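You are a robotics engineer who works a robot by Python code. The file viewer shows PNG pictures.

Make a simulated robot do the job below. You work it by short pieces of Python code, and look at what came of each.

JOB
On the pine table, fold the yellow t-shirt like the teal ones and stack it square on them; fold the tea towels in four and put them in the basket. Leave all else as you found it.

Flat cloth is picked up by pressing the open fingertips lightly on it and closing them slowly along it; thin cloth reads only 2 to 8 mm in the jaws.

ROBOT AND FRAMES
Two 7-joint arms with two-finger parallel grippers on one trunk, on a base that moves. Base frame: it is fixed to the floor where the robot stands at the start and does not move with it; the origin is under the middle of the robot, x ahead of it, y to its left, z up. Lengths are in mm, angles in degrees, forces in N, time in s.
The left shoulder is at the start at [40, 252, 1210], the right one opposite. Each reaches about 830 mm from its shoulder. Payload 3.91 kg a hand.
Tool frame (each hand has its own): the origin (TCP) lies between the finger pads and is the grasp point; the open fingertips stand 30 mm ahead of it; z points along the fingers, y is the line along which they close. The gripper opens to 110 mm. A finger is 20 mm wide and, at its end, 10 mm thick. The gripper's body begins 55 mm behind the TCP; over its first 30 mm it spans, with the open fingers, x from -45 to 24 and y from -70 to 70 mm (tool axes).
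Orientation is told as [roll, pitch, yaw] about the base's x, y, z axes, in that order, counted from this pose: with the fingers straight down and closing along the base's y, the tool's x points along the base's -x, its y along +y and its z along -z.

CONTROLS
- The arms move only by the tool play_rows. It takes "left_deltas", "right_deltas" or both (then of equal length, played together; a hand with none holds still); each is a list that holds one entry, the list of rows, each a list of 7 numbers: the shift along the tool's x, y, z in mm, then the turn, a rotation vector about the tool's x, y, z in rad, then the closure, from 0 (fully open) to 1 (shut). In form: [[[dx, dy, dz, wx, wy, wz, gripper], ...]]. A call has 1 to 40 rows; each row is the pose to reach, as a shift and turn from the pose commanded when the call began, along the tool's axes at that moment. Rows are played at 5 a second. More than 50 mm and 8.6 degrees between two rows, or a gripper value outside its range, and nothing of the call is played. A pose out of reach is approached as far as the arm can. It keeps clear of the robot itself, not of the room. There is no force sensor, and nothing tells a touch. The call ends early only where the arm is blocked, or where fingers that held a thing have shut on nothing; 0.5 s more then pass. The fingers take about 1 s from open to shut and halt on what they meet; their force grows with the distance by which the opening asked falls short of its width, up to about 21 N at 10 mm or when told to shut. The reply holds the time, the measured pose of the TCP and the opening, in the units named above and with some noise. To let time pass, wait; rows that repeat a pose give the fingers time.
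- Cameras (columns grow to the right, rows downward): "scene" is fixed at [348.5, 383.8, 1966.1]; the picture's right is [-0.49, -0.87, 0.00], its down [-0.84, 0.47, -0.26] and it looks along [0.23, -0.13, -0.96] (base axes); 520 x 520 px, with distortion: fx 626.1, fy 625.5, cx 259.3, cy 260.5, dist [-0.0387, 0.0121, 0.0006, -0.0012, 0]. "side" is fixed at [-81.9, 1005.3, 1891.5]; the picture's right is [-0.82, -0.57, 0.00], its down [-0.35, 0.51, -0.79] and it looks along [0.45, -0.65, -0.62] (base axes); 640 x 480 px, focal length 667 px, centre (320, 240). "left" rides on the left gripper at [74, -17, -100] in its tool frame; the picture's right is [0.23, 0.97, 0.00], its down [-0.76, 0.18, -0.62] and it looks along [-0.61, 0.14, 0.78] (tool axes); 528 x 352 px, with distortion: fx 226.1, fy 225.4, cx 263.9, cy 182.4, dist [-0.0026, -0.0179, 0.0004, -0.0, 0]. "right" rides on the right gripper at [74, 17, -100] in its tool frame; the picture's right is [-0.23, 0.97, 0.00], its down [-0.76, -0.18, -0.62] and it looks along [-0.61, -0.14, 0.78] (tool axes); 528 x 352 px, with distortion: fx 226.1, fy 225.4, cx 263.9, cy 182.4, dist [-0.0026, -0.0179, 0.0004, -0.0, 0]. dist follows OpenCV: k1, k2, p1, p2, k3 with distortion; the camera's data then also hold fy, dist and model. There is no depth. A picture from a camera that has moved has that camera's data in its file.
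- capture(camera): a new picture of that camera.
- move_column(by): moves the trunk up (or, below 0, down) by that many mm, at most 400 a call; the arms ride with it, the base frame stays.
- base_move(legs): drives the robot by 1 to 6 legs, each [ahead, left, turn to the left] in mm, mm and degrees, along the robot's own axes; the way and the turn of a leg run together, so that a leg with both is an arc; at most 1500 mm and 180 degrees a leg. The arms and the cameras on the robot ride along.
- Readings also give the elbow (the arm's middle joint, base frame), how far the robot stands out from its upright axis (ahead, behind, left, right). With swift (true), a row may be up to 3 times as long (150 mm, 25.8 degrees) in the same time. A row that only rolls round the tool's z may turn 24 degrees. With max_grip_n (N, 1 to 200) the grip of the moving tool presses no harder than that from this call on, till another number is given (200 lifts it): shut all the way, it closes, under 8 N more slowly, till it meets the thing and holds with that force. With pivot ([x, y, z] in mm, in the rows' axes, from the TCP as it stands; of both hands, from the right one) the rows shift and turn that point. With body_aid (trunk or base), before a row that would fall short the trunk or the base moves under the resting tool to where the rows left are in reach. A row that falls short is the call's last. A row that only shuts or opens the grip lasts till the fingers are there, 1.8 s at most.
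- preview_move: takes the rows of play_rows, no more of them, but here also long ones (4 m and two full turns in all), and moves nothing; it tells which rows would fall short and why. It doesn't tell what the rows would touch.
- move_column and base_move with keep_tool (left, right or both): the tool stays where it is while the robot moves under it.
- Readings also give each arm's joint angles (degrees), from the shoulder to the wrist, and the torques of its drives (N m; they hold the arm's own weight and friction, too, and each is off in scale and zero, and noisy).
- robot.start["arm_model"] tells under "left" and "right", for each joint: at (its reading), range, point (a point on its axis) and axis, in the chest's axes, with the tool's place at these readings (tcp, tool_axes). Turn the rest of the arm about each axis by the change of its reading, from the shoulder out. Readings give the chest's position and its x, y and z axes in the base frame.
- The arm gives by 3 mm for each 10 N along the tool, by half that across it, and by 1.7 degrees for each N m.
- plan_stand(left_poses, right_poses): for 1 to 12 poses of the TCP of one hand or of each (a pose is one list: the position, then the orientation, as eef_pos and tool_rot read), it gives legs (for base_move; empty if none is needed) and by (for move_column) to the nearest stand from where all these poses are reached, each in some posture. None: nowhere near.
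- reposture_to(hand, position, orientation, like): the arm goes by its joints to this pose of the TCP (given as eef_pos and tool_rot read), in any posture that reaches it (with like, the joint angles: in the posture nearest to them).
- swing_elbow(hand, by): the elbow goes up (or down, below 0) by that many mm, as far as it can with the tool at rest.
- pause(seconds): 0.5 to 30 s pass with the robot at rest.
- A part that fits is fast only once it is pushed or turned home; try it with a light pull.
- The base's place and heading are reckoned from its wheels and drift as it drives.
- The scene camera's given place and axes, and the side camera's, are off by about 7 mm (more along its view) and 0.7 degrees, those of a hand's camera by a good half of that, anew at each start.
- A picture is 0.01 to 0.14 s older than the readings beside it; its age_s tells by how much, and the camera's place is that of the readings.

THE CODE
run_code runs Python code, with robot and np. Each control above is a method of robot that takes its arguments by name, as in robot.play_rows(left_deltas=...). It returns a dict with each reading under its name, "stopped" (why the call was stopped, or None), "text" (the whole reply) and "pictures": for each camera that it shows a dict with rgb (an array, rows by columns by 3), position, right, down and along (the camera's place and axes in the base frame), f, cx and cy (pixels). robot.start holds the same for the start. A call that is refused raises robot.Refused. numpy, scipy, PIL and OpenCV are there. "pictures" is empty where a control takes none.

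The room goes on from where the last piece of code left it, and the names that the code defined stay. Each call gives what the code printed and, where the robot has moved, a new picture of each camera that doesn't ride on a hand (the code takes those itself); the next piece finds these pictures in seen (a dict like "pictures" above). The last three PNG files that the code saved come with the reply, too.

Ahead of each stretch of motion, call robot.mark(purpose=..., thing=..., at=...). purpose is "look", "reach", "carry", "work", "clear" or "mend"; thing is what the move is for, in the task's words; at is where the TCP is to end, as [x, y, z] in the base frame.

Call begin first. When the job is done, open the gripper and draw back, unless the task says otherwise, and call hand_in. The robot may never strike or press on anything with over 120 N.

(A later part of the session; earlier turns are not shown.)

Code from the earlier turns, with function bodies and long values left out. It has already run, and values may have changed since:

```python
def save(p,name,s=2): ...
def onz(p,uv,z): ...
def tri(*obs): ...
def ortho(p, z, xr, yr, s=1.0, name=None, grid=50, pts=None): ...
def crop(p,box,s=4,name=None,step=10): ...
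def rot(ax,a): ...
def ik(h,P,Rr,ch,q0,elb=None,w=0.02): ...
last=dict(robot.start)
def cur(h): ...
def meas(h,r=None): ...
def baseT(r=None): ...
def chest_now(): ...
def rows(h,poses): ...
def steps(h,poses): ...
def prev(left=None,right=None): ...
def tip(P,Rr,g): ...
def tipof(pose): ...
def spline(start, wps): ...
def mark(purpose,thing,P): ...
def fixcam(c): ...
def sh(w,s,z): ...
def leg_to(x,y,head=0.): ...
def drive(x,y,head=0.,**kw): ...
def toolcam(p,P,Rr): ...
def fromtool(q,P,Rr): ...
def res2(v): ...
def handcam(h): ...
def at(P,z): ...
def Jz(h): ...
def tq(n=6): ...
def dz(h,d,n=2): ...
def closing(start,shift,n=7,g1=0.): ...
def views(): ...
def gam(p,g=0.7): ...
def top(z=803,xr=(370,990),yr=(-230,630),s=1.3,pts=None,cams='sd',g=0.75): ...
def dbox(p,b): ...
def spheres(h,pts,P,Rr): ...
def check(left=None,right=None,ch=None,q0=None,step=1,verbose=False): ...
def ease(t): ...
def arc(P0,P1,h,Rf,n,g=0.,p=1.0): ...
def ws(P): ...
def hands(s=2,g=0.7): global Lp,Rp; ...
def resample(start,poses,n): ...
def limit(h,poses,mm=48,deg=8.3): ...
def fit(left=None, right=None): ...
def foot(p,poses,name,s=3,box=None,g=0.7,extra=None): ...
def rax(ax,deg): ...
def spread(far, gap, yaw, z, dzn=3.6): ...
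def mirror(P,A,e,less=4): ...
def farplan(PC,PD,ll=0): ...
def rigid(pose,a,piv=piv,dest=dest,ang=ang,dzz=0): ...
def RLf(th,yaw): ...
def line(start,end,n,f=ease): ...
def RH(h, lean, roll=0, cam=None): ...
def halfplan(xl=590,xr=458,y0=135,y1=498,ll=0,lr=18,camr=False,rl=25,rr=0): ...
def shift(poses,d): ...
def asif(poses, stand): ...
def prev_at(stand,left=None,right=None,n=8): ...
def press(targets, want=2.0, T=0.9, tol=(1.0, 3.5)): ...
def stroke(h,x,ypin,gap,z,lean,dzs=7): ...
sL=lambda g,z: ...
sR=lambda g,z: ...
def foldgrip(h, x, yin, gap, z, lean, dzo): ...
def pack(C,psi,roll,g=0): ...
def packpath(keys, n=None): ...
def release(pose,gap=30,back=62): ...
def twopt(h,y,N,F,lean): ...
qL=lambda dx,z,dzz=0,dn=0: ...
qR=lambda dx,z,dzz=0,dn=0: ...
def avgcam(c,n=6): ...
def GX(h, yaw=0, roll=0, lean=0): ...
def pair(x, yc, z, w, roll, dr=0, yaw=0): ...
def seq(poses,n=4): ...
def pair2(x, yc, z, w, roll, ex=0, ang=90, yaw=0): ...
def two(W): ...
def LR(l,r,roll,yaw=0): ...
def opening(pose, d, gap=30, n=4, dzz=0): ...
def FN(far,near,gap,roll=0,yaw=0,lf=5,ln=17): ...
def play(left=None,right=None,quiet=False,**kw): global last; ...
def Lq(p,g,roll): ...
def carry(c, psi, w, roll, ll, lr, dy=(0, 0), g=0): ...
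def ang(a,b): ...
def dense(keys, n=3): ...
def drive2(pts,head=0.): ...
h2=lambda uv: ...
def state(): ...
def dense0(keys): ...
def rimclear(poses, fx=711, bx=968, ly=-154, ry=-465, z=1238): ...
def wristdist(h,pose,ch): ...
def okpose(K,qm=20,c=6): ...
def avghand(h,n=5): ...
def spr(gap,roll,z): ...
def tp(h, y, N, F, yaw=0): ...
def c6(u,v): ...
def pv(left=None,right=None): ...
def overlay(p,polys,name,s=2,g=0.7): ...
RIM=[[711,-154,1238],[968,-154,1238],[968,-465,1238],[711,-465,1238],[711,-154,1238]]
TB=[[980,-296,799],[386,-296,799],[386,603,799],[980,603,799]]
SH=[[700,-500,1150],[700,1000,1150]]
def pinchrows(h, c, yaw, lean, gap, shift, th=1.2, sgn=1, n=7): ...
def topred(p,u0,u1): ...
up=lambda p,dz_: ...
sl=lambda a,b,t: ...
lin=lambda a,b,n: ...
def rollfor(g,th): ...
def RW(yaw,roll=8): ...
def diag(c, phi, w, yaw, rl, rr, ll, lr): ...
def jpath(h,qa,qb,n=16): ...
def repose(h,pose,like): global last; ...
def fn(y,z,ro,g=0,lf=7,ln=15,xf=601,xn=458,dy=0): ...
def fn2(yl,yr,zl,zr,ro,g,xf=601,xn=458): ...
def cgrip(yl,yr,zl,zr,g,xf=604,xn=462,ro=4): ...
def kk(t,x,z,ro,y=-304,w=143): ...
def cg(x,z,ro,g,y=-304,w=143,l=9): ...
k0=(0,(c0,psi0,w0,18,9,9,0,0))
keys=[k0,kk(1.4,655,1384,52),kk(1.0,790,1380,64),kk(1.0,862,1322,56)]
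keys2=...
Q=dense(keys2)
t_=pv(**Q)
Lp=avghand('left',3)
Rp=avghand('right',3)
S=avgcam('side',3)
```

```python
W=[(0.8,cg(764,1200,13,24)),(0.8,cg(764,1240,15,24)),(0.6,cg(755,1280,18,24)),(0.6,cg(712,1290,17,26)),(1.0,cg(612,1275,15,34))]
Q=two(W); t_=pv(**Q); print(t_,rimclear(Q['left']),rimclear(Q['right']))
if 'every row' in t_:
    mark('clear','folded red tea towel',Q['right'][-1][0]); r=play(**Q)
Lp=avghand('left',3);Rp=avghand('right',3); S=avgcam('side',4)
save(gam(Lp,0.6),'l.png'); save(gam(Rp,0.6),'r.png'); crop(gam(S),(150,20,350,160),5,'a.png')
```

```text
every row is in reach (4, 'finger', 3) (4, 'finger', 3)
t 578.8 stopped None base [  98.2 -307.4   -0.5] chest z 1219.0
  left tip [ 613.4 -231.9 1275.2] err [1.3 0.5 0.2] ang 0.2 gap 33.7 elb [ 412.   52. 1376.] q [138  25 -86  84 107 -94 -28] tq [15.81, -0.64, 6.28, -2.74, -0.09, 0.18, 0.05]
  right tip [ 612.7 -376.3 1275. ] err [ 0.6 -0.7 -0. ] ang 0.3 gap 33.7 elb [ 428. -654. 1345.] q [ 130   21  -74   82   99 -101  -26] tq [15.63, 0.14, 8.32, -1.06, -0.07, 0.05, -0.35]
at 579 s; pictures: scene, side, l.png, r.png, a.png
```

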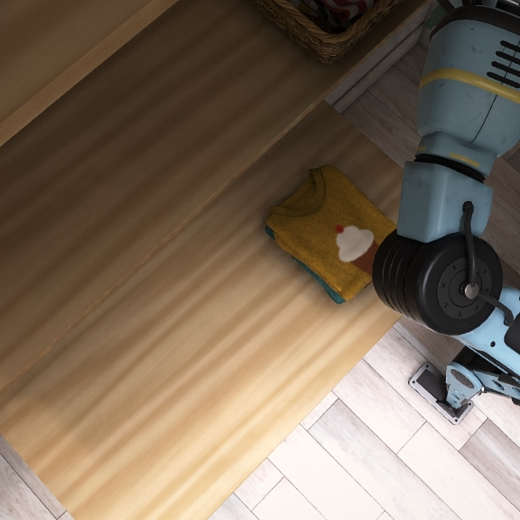

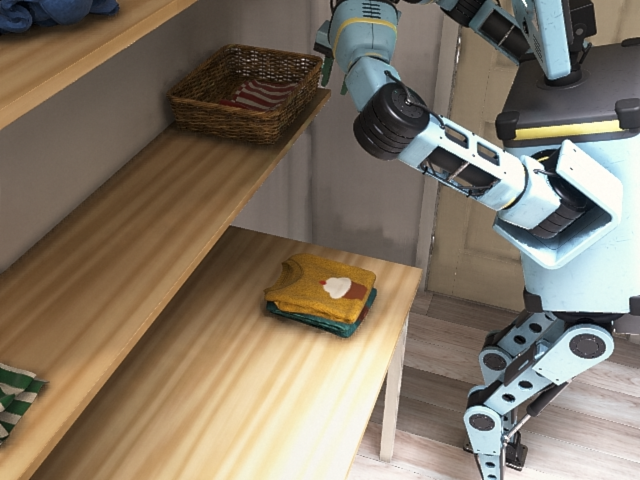

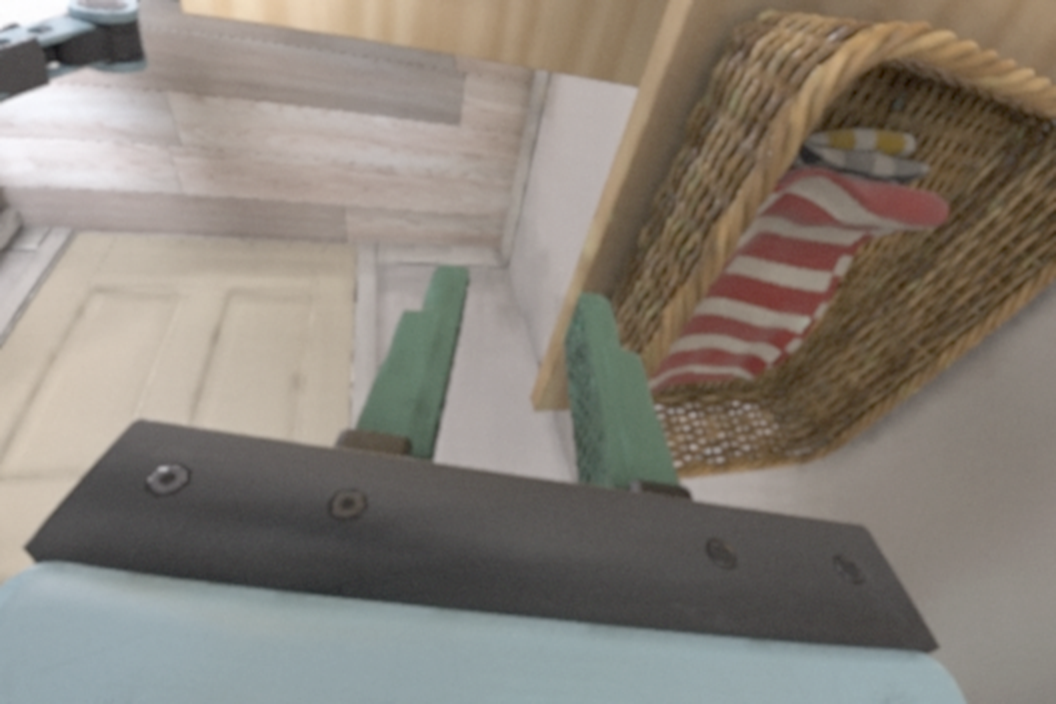

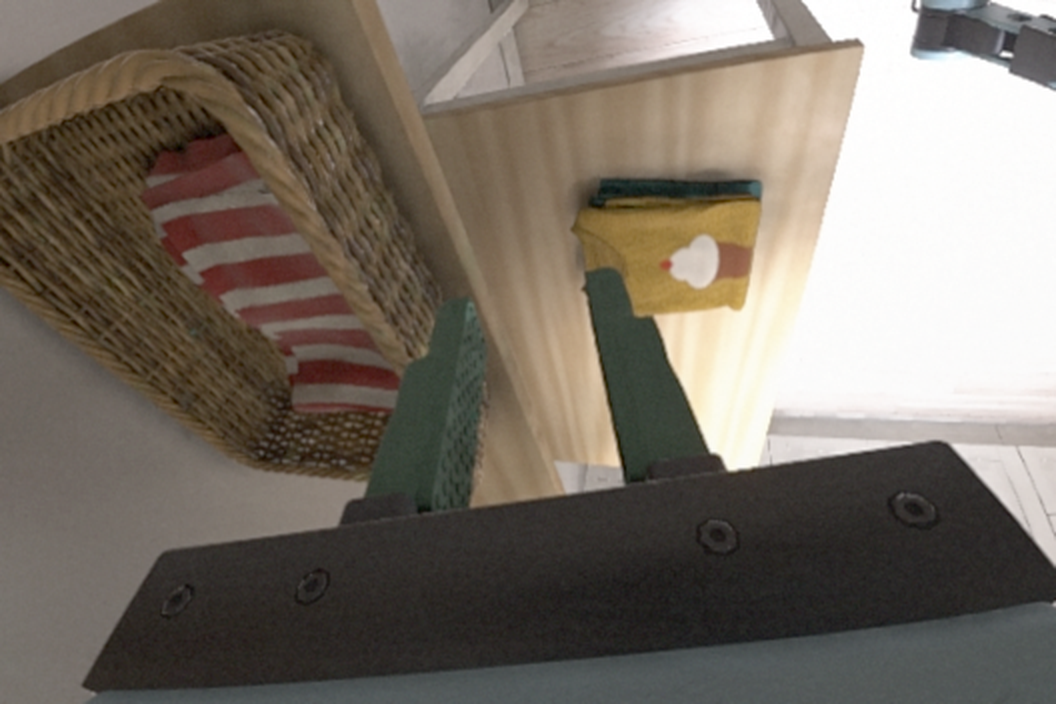

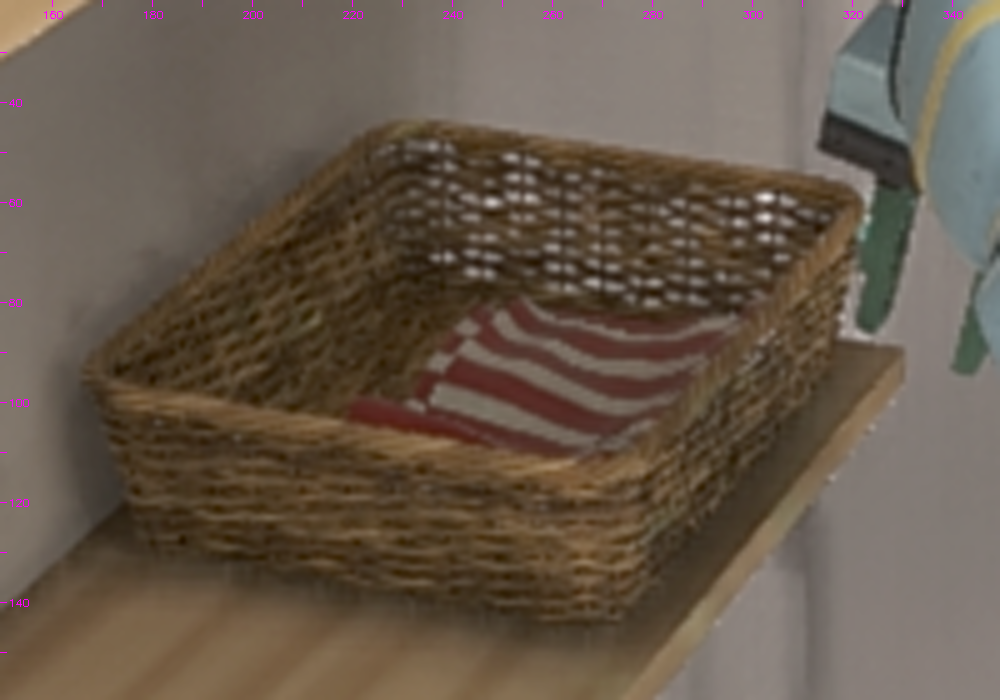

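```python
mark('reach','green tea towel',(633,620,1275))
r=drive2([(116,622)],0)
Lp=avghand('left',4);Rp=avghand('right',4); S=avgcam('side',4)
overlay(Lp,[SH,TB],'l.png'); overlay(Rp,[SH,TB],'r.png'); save(gam(S),'s.png'); print(state())
```

```text
[[1.390e+01 9.295e+02 5.000e-01]]
t 590.4 stopped stopped in leg 1: the robot was blocked (the scanner: something stands in the base's way); the commanded pose is now the measured one base [1.275e+02 5.220e+02 3.000e-01] chest z 1219.0
  left tip [ 636.6  606.1 1275. ] err [0. 0. 0.] ang 0.0 gap 33.7 elb [ 432.  887. 1375.] q [138  25 -86  84 108 -94 -28] tq [16.28, 0.06, 6.32, -2.54, -0.19, 0.26, 0.09]
  right tip [ 638.7  462.4 1274.7] err [0. 0. 0.] ang 0.0 gap 33.7 elb [ 459.  182. 1345.] q [ 130   20  -74   82   99 -101  -26] tq [16.01, 0.79, 8.36, -0.94, -0.16, 0.09, -0.3]
(array([ 637.63827692,  534.2515271 , 1274.82125743]), np.float64(90.85712806874376), np.float64(143.68821717887508))
at 590 s; pictures: scene, side, l.png, r.png, s.png
```

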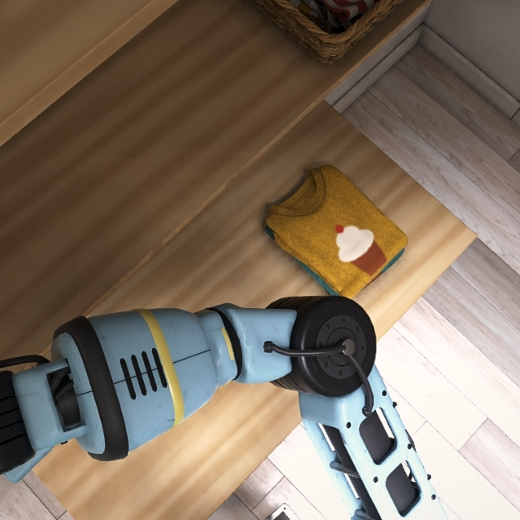

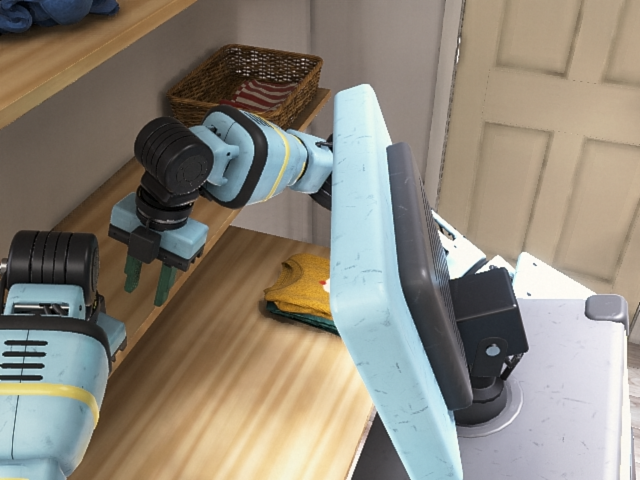

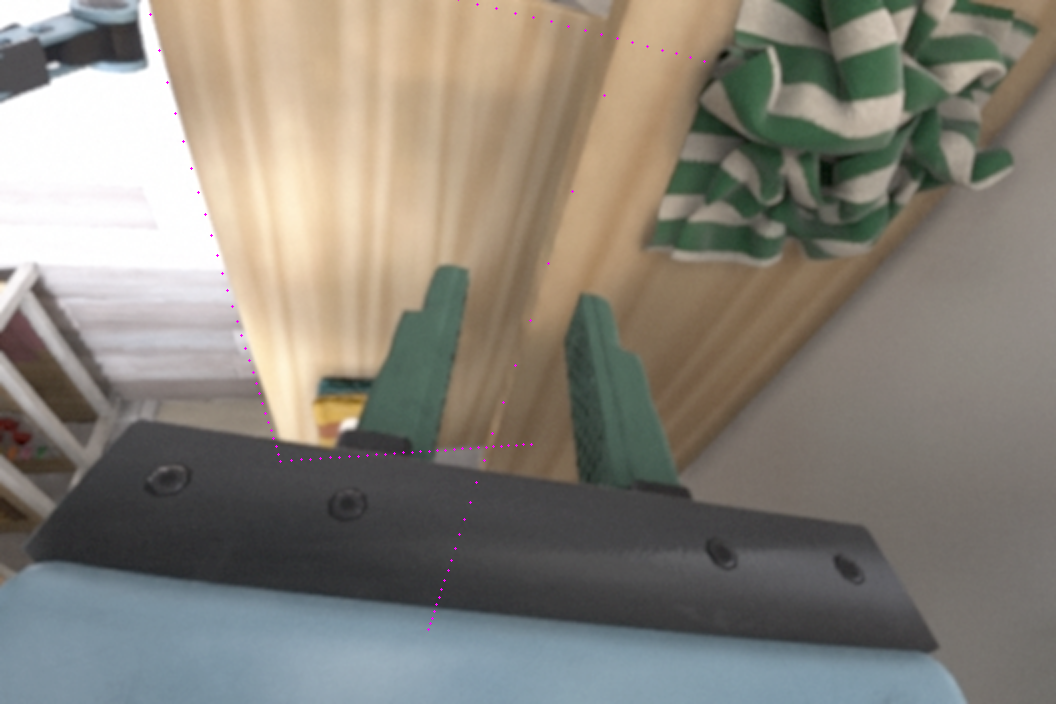

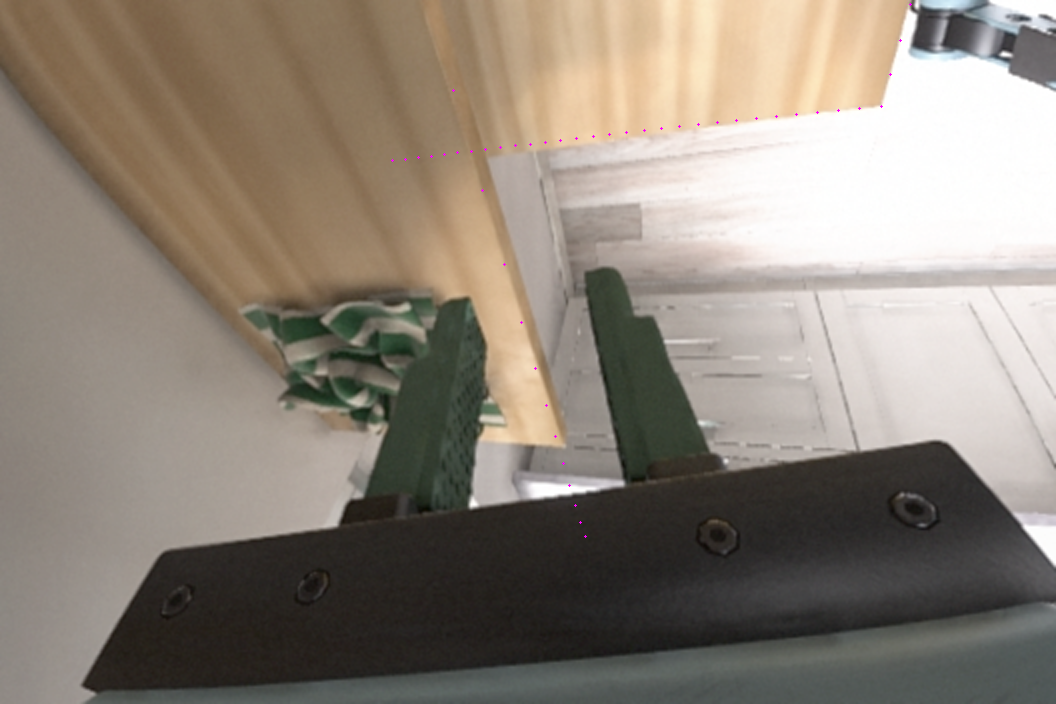

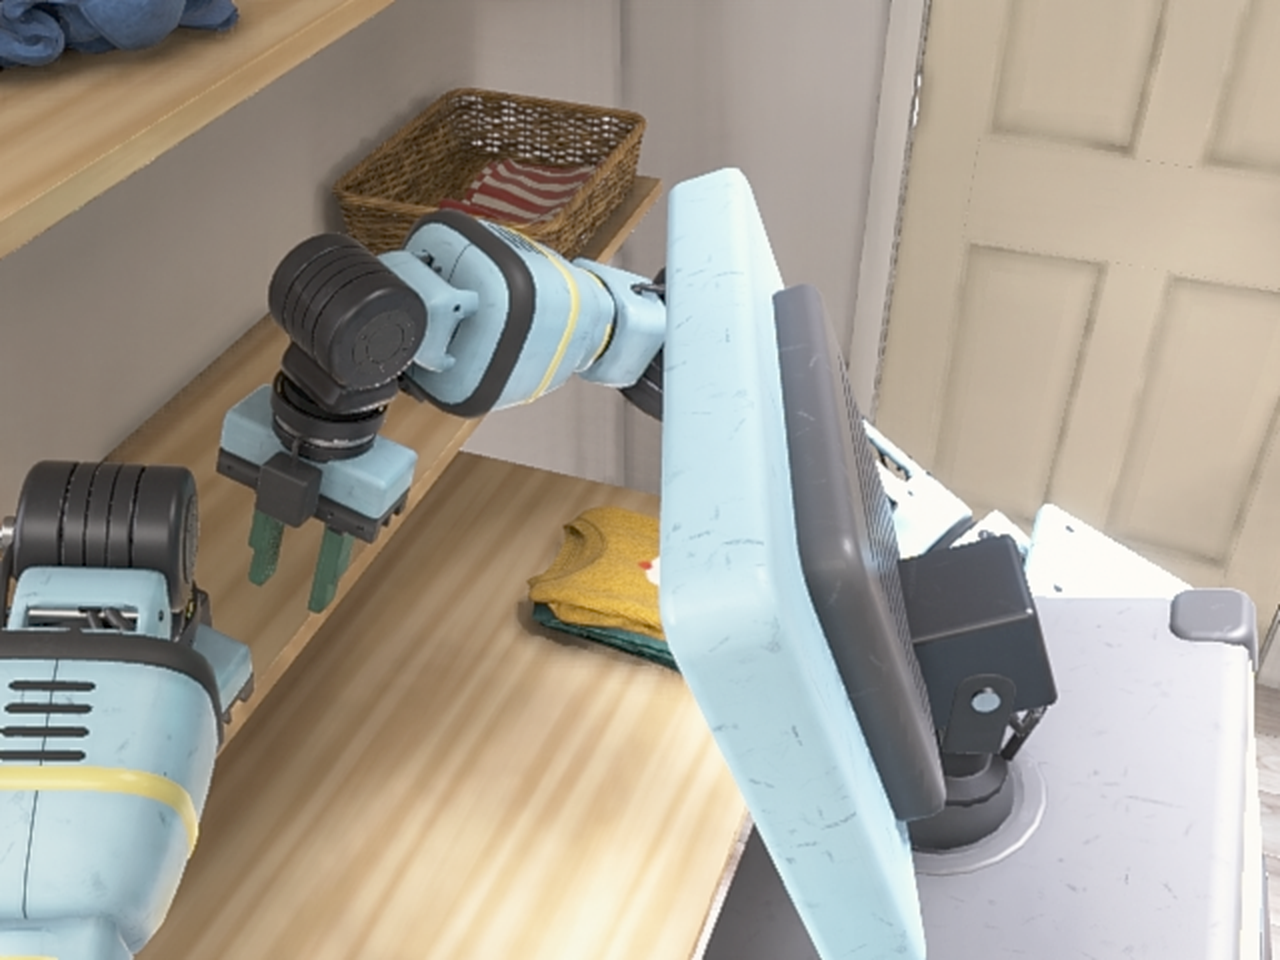

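```python
ortho(gam(Lp),1152,(680,1000),(500,800),3,'a.png',grid=20); ortho(gam(Rp),1152,(680,1000),(500,800),3,'b.png',grid=20)
crop(gam(Rp),(110,130,290,240),6,'c.png')
print(tri((Lp,h2((646,249))),(Rp,h2((434,292)))))
```

```text
(array([ 760.4,  554.9, 1153.7]), [2.7, 2.7])
at 590 s; pictures: a.png, b.png, c.png
```

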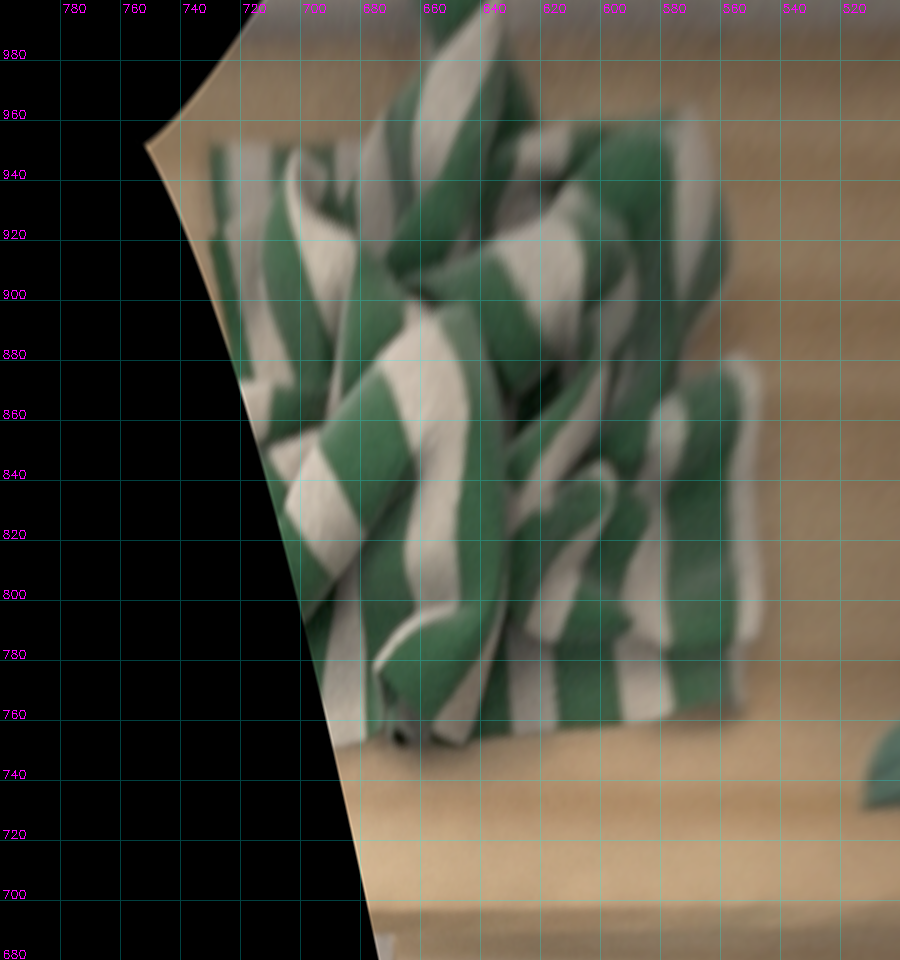

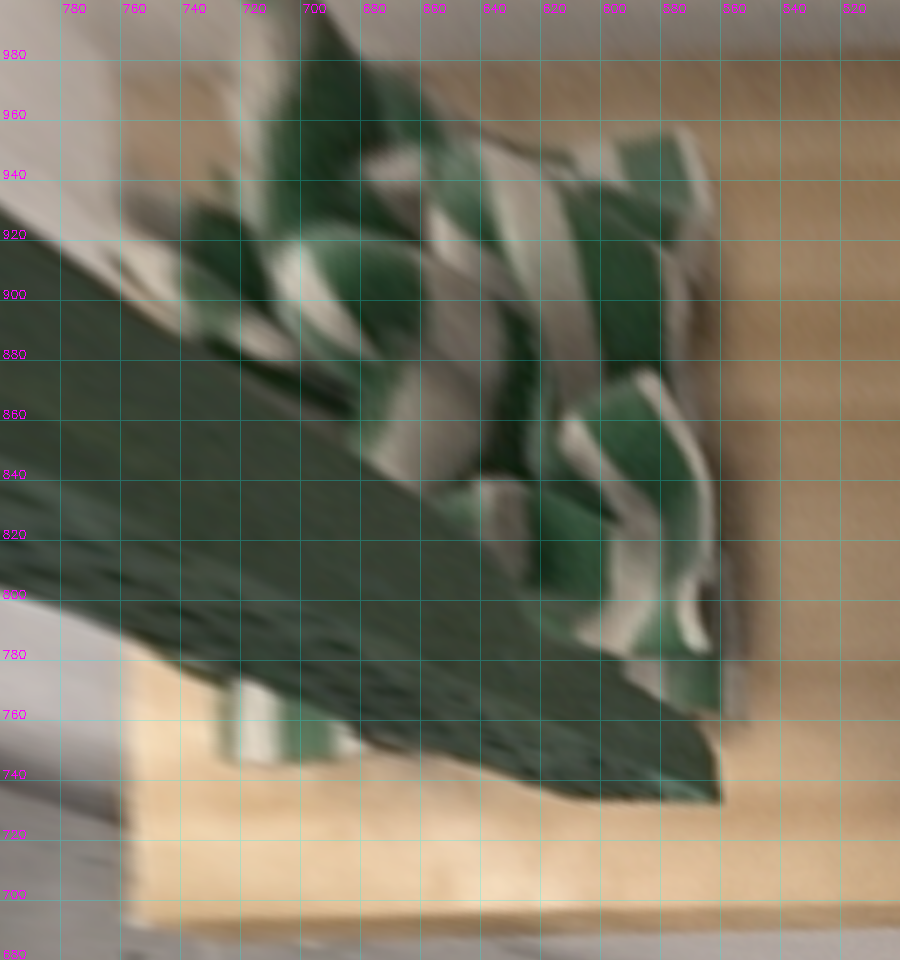

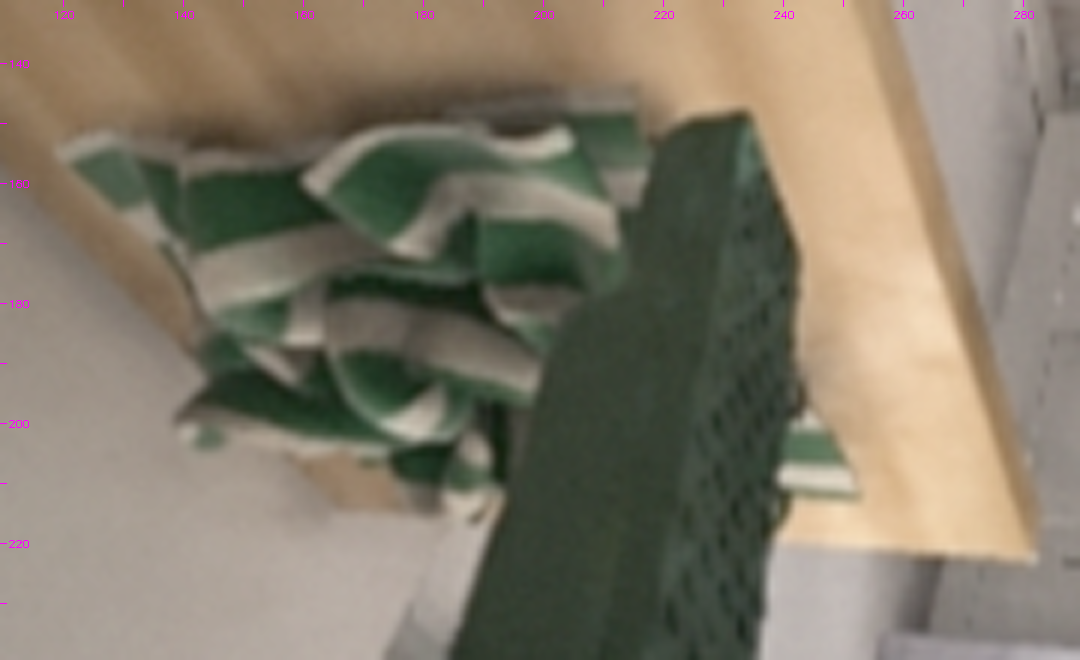

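```python
crop(gam(Lp),(310,70,420,140),9,'a.png')
for lean in (4,8):
    PR=pinchrows('right',(775,565,1147.4),3,lean,34,13); PL=pinchrows('left',(761,714,1147.8),3,lean,34,13)
    Q=two([(1.6,(up(PL[0],55),up(PR[0],55))),(0.8,(PL[0],PR[0]))])
    print(lean,'L',pv(left=Q['left']+PL[1:])); print(lean,'R',pv(right=Q['right']+PR[1:]))
    o=check(Q['left']+PL[1:],Q['right']+PR[1:])
```

```text
4 L every row is in reach
4 R right hand would fall short: row 5, 6, 7, 8, 9, 10, 11, 12, 13, 14, 15, 16, 17, 18, 19 (row 5: the arm would meet the robot's body; short by 3.0 mm and 0.0 degrees; no clear posture reaches the last pose from here; it does with the base 100.0 mm ahead and 0.0 to the left; it does with the tool turned by [10.0, -28.0, -2.0] degre
left ikerr 0.0 {'shelf': (66, 'body', 17), 'upper': (47, 'wrist', 3), 'wall': (134, 'body', 18), 'table': (433, 'body', 17), 'basket': (744, 'body', 0)} qmin [ 124.   12.  -95.   34.  102. -104.  -64.] qmax [138.  25. -87.  83. 107. -94. -29.]
right ikerr 47.0 {'shelf': (66, 'body', 18), 'upper': (45, 'wrist', 3), 'wall': (121, 'body', 18), 'table': (397, 'upper', 11), 'basket': (365, 'fore', 0)} qmin [ 121.  -19.  -84.   11.   92. -104.  -62.] qmax [131.  19. -75.  80.  99. -93. -27.]
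arm-arm (70, 'body', 'body', 6)
8 L every row is in reach
8 R right hand would fall short: row 6, 7, 8, 9, 10, 11, 12, 13, 14, 15, 16, 17, 18, 19 (row 6: the arm is stretched; short by 30.0 mm and 2.0 degrees; no clear posture reaches the last pose from here; it does with the base 100.0 mm ahead and 0.0 to the left; it does with the tool turned by [10.0, -28.0, -4.0] degrees about the base
left ikerr 0.0 {'shelf': (66, 'body', 17), 'upper': (48, 'wrist', 3), 'wall': (135, 'body', 18), 'table': (435, 'body', 17), 'basket': (745, 'body', 0)} qmin [ 123.   14.  -93.   36.  104. -103.  -63.] qmax [138.  25. -87.  83. 108. -94. -29.]
right ikerr 42.1 {'shelf': (66, 'body', 18), 'upper': (45, 'wrist', 3), 'wall': (120, 'body', 18), 'table': (397, 'upper', 18), 'basket': (365, 'fore', 0)} qmin [ 121.  -18.  -82.   11.   93. -103.  -63.] qmax [130.  19. -75.  80.  99. -92. -27.]
arm-arm (83, 'body', 'body', 0)
at 590 s; pictures: scene, side, a.png
```

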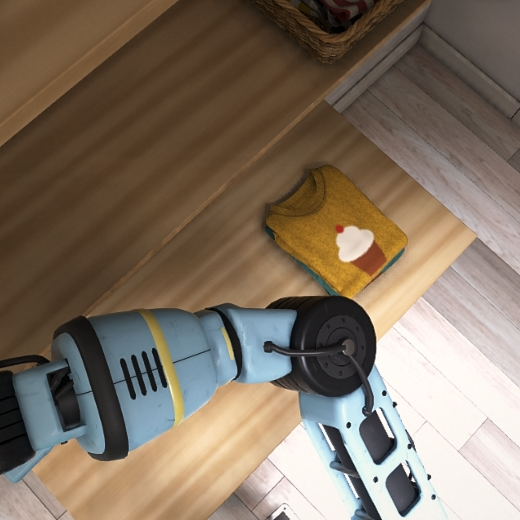

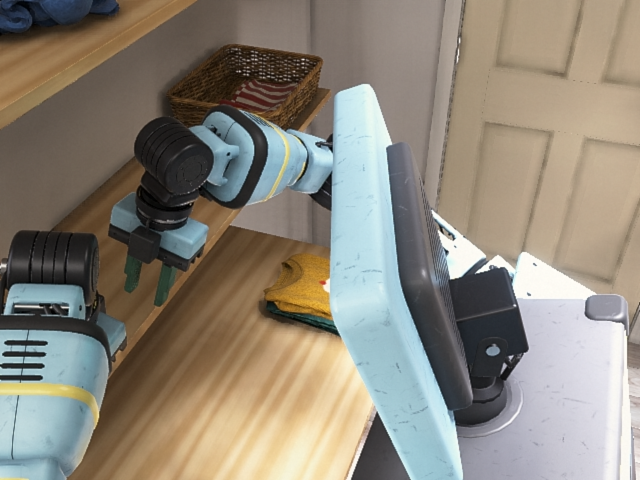

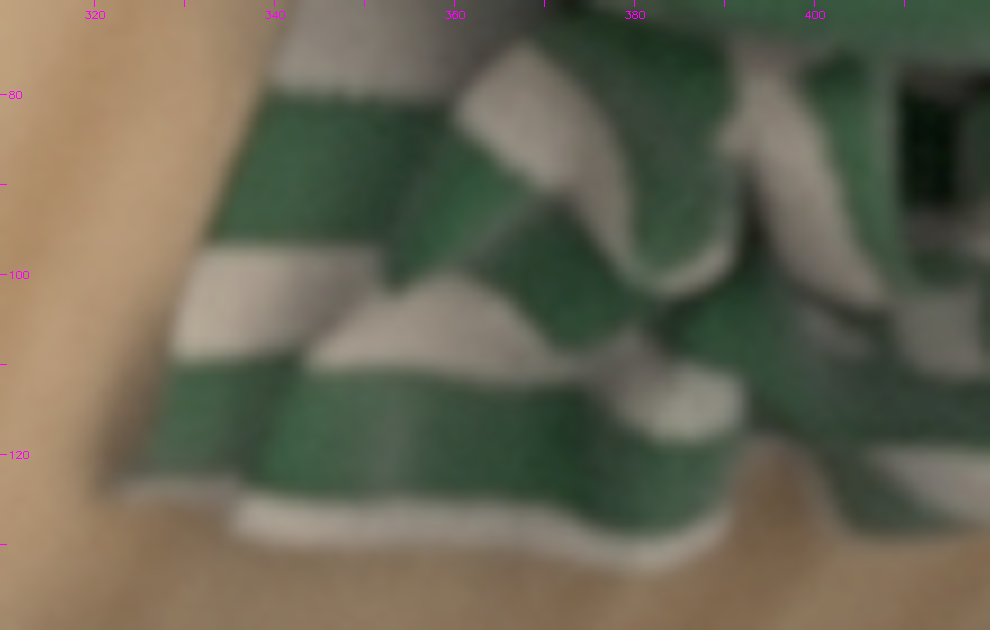

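```python
c_,Rc_=chest_now(); b_=baseT(); print(c_.round(),b_.round(1),Rc_.round(3))
def chest_at(x,y,hd=0,dz=0):
    Rz=rot('z',hd-b_[2]); return (np.array([x,y,0])+Rz@(c_-np.array([b_[0],b_[1],0]))+[0,0,dz],Rz@Rc_)
def margin(h,pose,ch):
    # how far the pose could be shifted along +x and still be reached
    q0=np.array(last[h+'_joint angles'],float); lo,hi=-80,80
    for i in range(7):
        m=(lo+hi)/2; q,e,_=ik(h,pose[0]+[m,0,0],pose[1],ch,q0,w=0.002)
        if e<0.5: lo=m
        else: hi=m
    return round(lo)
for lean in(4,8):
  PR=pinchrows('right',(775,565,1147.4),3,lean,34,13); PL=pinchrows('left',(761,714,1147.8),3,lean,34,13)
  for st in [(127.5,522,0.3,0),(118,630,0,0),(118,660,0,0),(118,690,0,0),(118,650,0,90),(118,630,3,0)]:
    ch=chest_at(*st); print(lean,st,[margin('left',p,ch) for p in(up(PL[0],40),PL[0],PL[4])],[margin('right',p,ch) for p in(up(PR[0],40),PR[0],PR[4])])
```

```text
[ 144.  522. 1219.] [1.275e+02 5.220e+02 3.000e-01] [[ 0.954 -0.006  0.301]
 [ 0.005  1.     0.002]
 [-0.301  0.     0.954]]
4 (127.5, 522, 0.3, 0) [19, 30, 28] [-59, -46, -50]
4 (118, 630, 0, 0) [-8, 5, 2] [-28, -15, -19]
4 (118, 660, 0, 0) [-15, -4, -6] [-20, -8, -10]
4 (118, 690, 0, 0) [-26, -14, -16] [-12, -1, -4]
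4 (118, 650, 0, 90) [10, 15, 12] [0, 6, 2]
4 (118, 630, 3, 0) [-20, -9, -11] [-14, -1, -5]
8 (127.5, 522, 0.3, 0) [21, 32, 30] [-52, -40, -42]
8 (118, 630, 0, 0) [-2, 10, 6] [-24, -12, -15]
8 (118, 660, 0, 0) [-10, 2, -1] [-16, -5, -8]
8 (118, 690, 0, 0) [-19, -8, -10] [-11, 0, -2]
8 (118, 650, 0, 90) [15, 20, 18] [4, 9, 6]
8 (118, 630, 3, 0) [-15, -4, -6] [-10, 1, -1]
at 590 s; pictures: none, as the robot has not moved
```

```python
ch=chest_now()
for c in[(739,514),(735,520),(735,500),(742,495)]:
  for lean in(4,8):
    PR=pinchrows('right',(*c,1147.4),0,lean,34,13); print(c,lean,[margin('right',p,ch) for p in(up(PR[0],25),PR[0],PR[4])])
for ro,le in[(14,8),(18,8),(22,5),(18,14)]:
    p=tip((777,566,1152),GX('right',0,ro,le),0); print(ro,le,[margin('right',q,ch) for q in(up(p,35),p)])
print(tri((Lp,(336,127)),(Rp,(204,153))),tri((Lp,(323,124)),(Rp,(215.5,145))))
```

```text
(739, 514) 4 [5, 12, 10]
(739, 514) 8 [12, 19, 16]
(735, 520) 4 [8, 15, 11]
(735, 520) 8 [14, 21, 18]
(735, 500) 4 [15, 22, 20]
(735, 500) 8 [21, 28, 25]
(742, 495) 4 [10, 18, 14]
(742, 495) 8 [15, 22, 20]
14 8 [-4, 6]
18 8 [12, 22]
22 5 [22, 32]
18 14 [22, 32]
(array([ 776.5,  558.4, 1163.9]), [0.9, 0.9]) (array([ 762.2,  554.3, 1152.3]), [2.3, 2.3])
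at 590 s; pictures: none, as the robot has not moved
```

```python
PL=pinchrows('left',(761,714,1147.8),3,4,34,13)
def rd(x,y,z,g=0): return tip((x,y,z),GX('right',0,20,3),g)
Q=two([(1.6,(up(PL[0],62),rd(745,568,1205))),(0.8,(up(PL[0],50),rd(756,569,1166)))]); o=check(**Q); t_=pv(**Q); print(t_)
if 'every row' in t_:
    mark('reach','green tea towel, front corners',rd(781,570,1153)[0]); r=play(**Q)
Lp=avghand('left',4);Rp=avghand('right',4)
ortho(gam(Lp),1151.5,(700,850),(630,780),5,'a.png',grid=10); ortho(gam(Rp),1151.5,(700,850),(500,650),5,'b.png',grid=10); save(gam(Rp),'r.png')
```

```text
left ikerr 0.0 {'shelf': (119, 'body', 11), 'upper': (50, 'wrist', 3), 'wall': (141, 'body', 7), 'table': (440, 'upper', 11), 'basket': (744, 'body', 0)} qmin [ 128.   11.  -94.   32.  104. -105.  -65.] qmax [138.  25. -87.  83. 107. -94. -29.]
right ikerr 0.0 {'shelf': (69, 'body', 11), 'upper': (75, 'wrist', 3), 'wall': (185, 'body', 11), 'table': (400, 'upper', 11), 'basket': (364, 'fore', 0)} qmin [ 123.   -6.  -86.   46.   85. -101.  -39.] qmax [130.  20. -75.  81.  99. -88. -27.]
arm-arm (62, 'body', 'body', 7)
every row is in reach
t 593.3 stopped None base [1.275e+02 5.221e+02 3.000e-01] chest z 1219.1
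  left tip [ 761.1  714.3 1197.1] err [ 0.2  0.4 -0.7] ang 0.2 gap 33.7 elb [ 475.  818. 1322.] q [ 127   12  -91   35  101 -104  -63] tq [20.99, -0.15, 3.64, -0.81, 0.04, 0.06, 0.07]
  right tip [ 756.3  569.1 1166.7] err [ 0.3 -0.1  0.6] ang 0.3 gap 0.0 elb [ 481.  332. 1301.] q [123  -5 -85  47  85 -88 -38] tq [19.25, 2.15, 6.96, 0.2, -0.24, 0.06, -0.3]
at 593 s; pictures: scene, side, a.png, b.png, r.png
```

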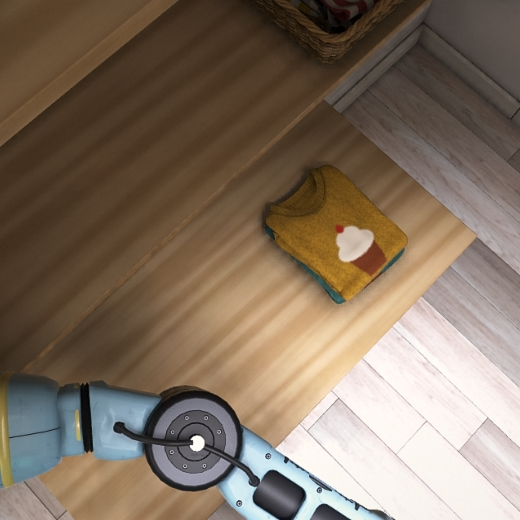

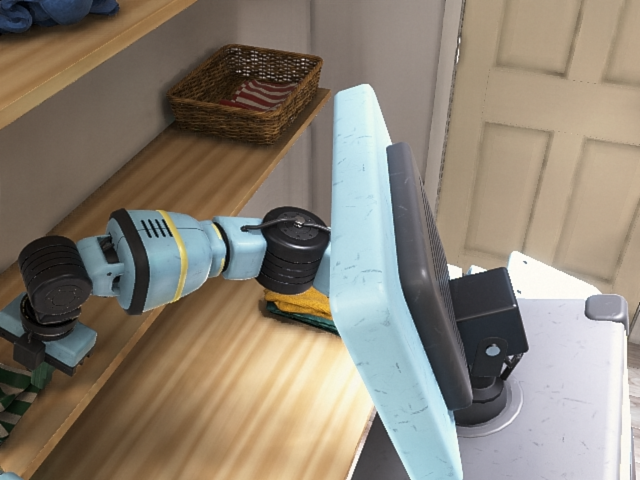

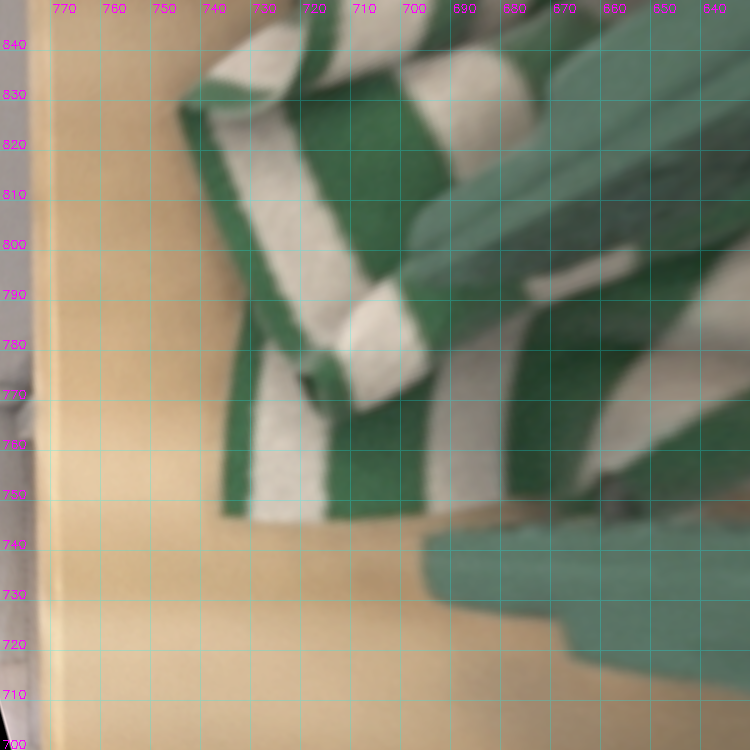

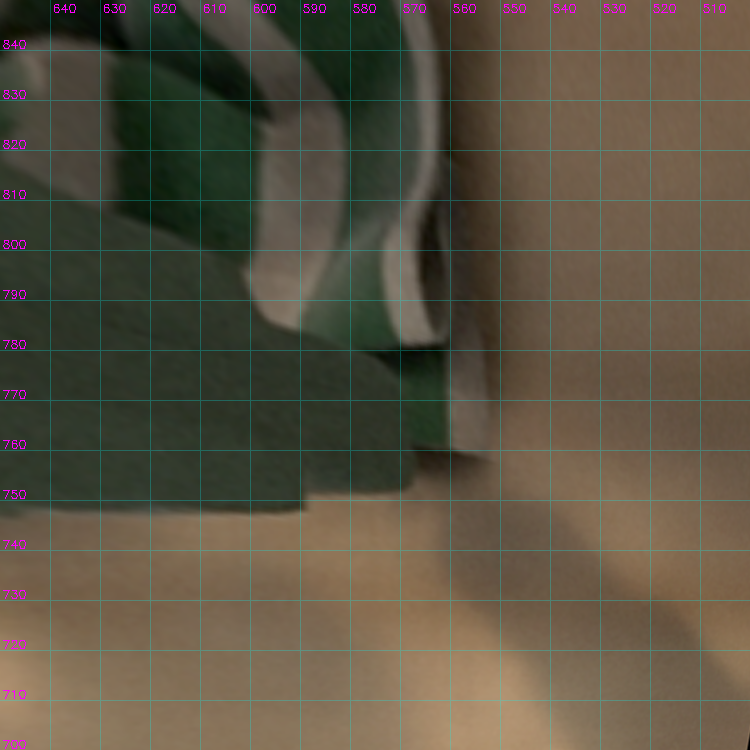

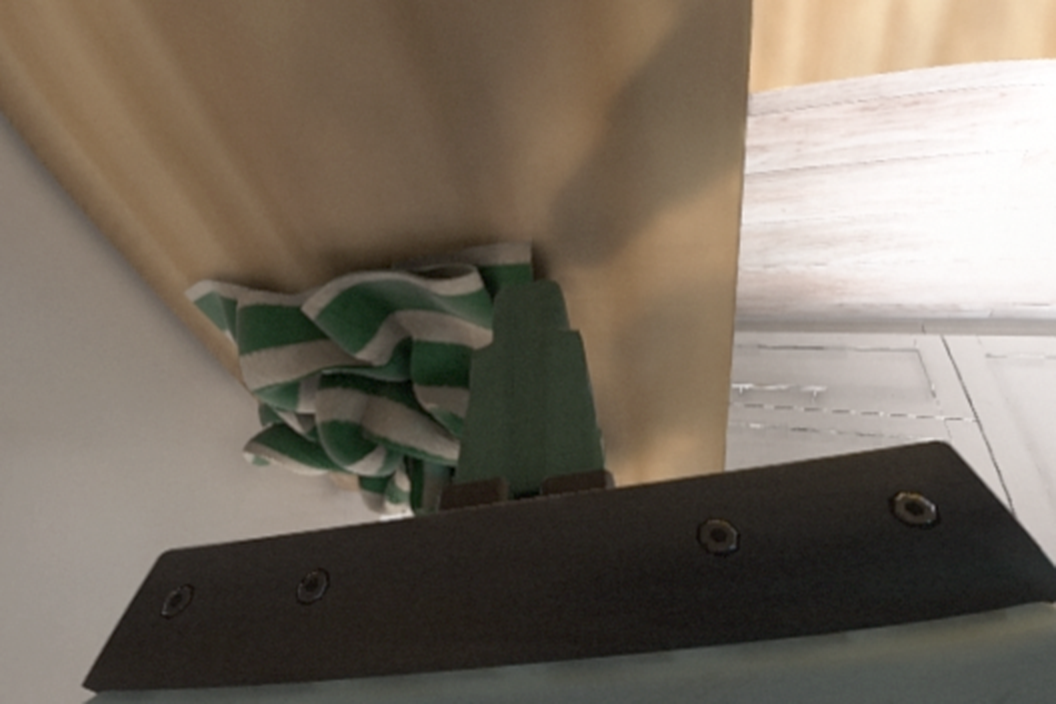

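```python
Q=fit(right=spline(cur('right'),[(0.4,rd(762,568,1158.5)),(0.8,rd(780,567,1157.5))])); t_=pv(**Q); print(t_)
mark('work','green tea towel: draw the right corner out',rd(745,518,1152)[0]); r=play(**Q)
Rp=avghand('right',4); crop(gam(Rp,0.6),(160,90,320,210),6,'a.png'); ortho(gam(Rp),1151.5,(700,850),(500,650),5,'b.png',grid=10)
Lp=avghand('left',4); save(gam(Lp),'l.png')
```

```text
every row is in reach
t 594.9 stopped None base [1.275e+02 5.220e+02 3.000e-01] chest z 1219.1
  left tip [ 761.   714.4 1197.2] err [ 0.1  0.4 -0.6] ang 0.2 gap 33.7 elb [ 475.  818. 1322.] q [ 127   12  -91   35  101 -104  -63] tq [20.98, 0.01, 3.58, -0.48, 0.01, 0.07, 0.12]
  right tip [ 779.9  567.9 1157.4] err [-0.1  0.8 -0.1] ang 0.2 gap 0.0 elb [ 476.  360. 1294.] q [122 -10 -85  34  84 -86 -45] tq [19.3, 3.28, 5.78, 0.67, -0.3, 0.21, -0.35]
at 595 s; pictures: scene, side, a.png, b.png, l.png
```

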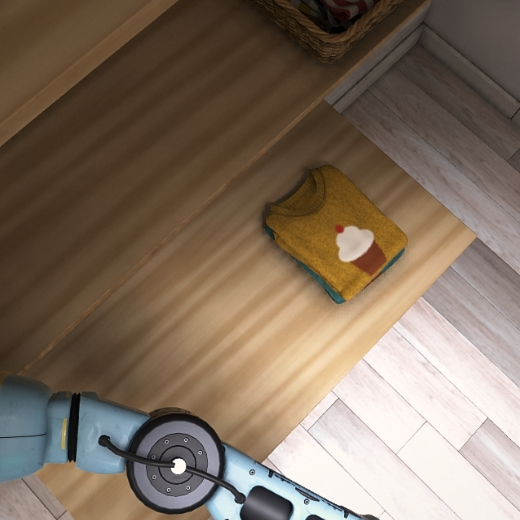

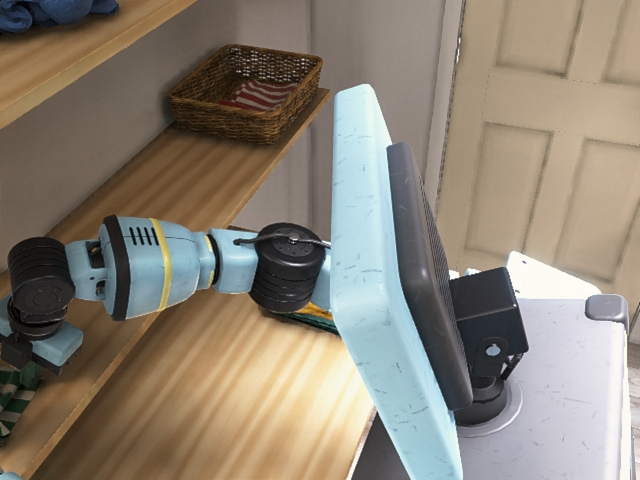

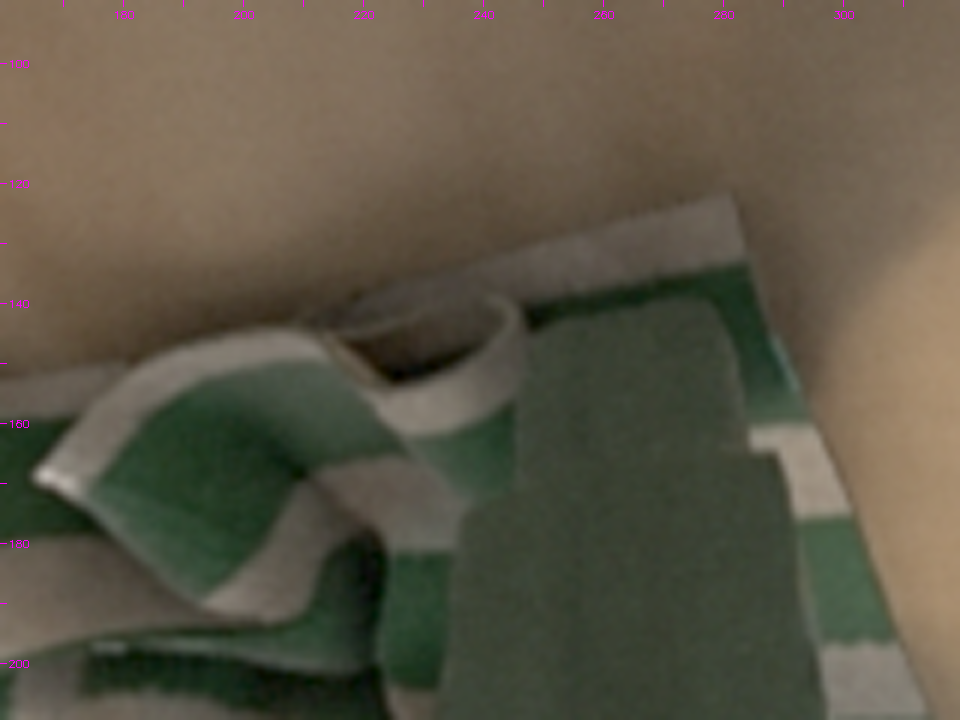

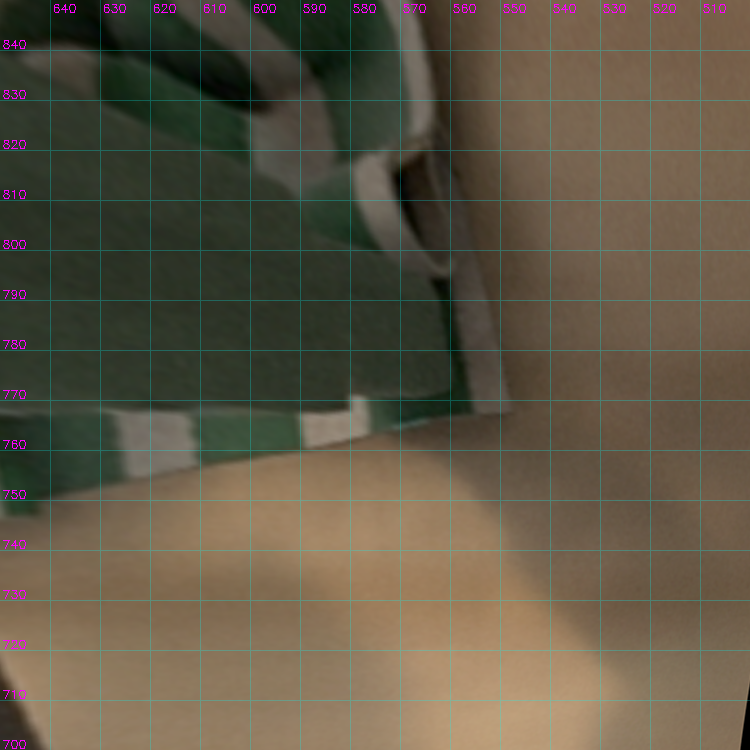

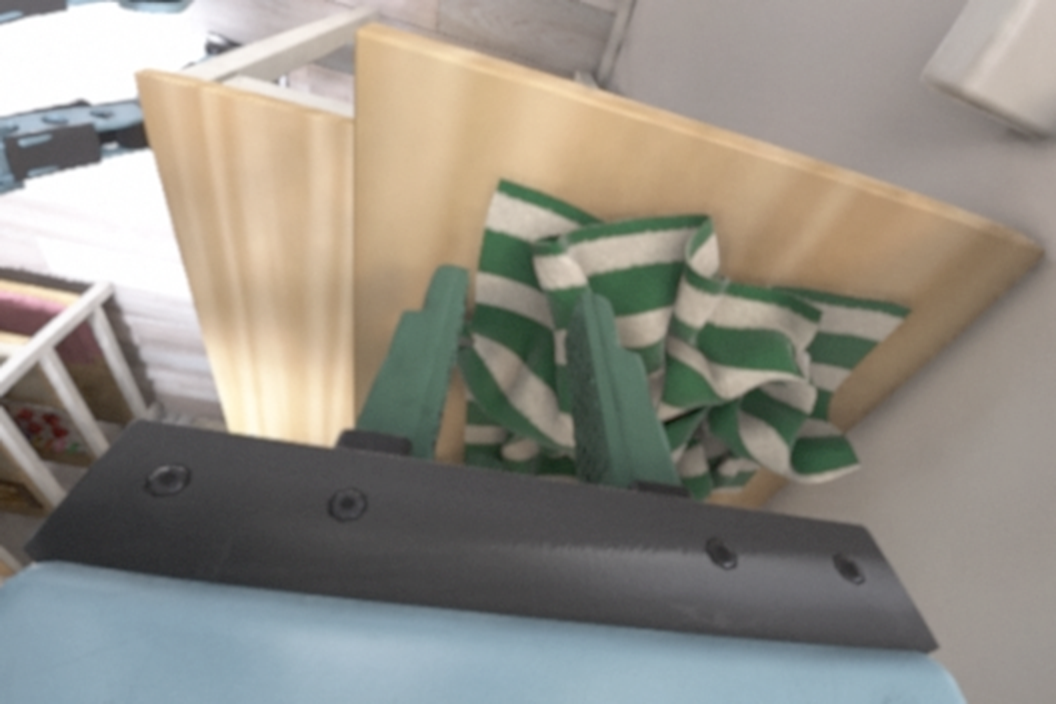

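```python
Q=fit(right=line(cur('right'),rd(781,566,1152),2)+line(rd(781,566,1152),rd(741,520,1152),7)); t_=pv(**Q); print(t_)
r=play(**Q)
Rp=avghand('right',4); save(gam(Rp,0.6),'r.png'); ortho(gam(Rp),1151.5,(690,840),(460,610),5,'b.png',grid=10)
Lp=avghand('left',4); ortho(gam(Lp),1151.5,(700,850),(630,780),5,'a.png',grid=10)
```

```text
every row is in reach
t 597.0 stopped None base [1.275e+02 5.220e+02 3.000e-01] chest z 1219.4
  left tip [ 760.9  714.4 1197.1] err [-0.   0.4 -0.7] ang 0.2 gap 33.7 elb [ 475.  818. 1322.] q [ 127   12  -91   35  101 -104  -63] tq [20.75, -0.54, 3.6, -0.59, 0.0, 0.04, 0.12]
  right tip [ 740.7  520.7 1152.7] err [-0.3  0.7  0.6] ang 0.1 gap 0.0 elb [ 489.  265. 1296.] q [121   6 -86  64  85 -88 -32] tq [16.76, 2.08, 7.43, 0.23, 0.02, -0.4, -0.32]
at 597 s; pictures: scene, side, r.png, b.png, a.png
```

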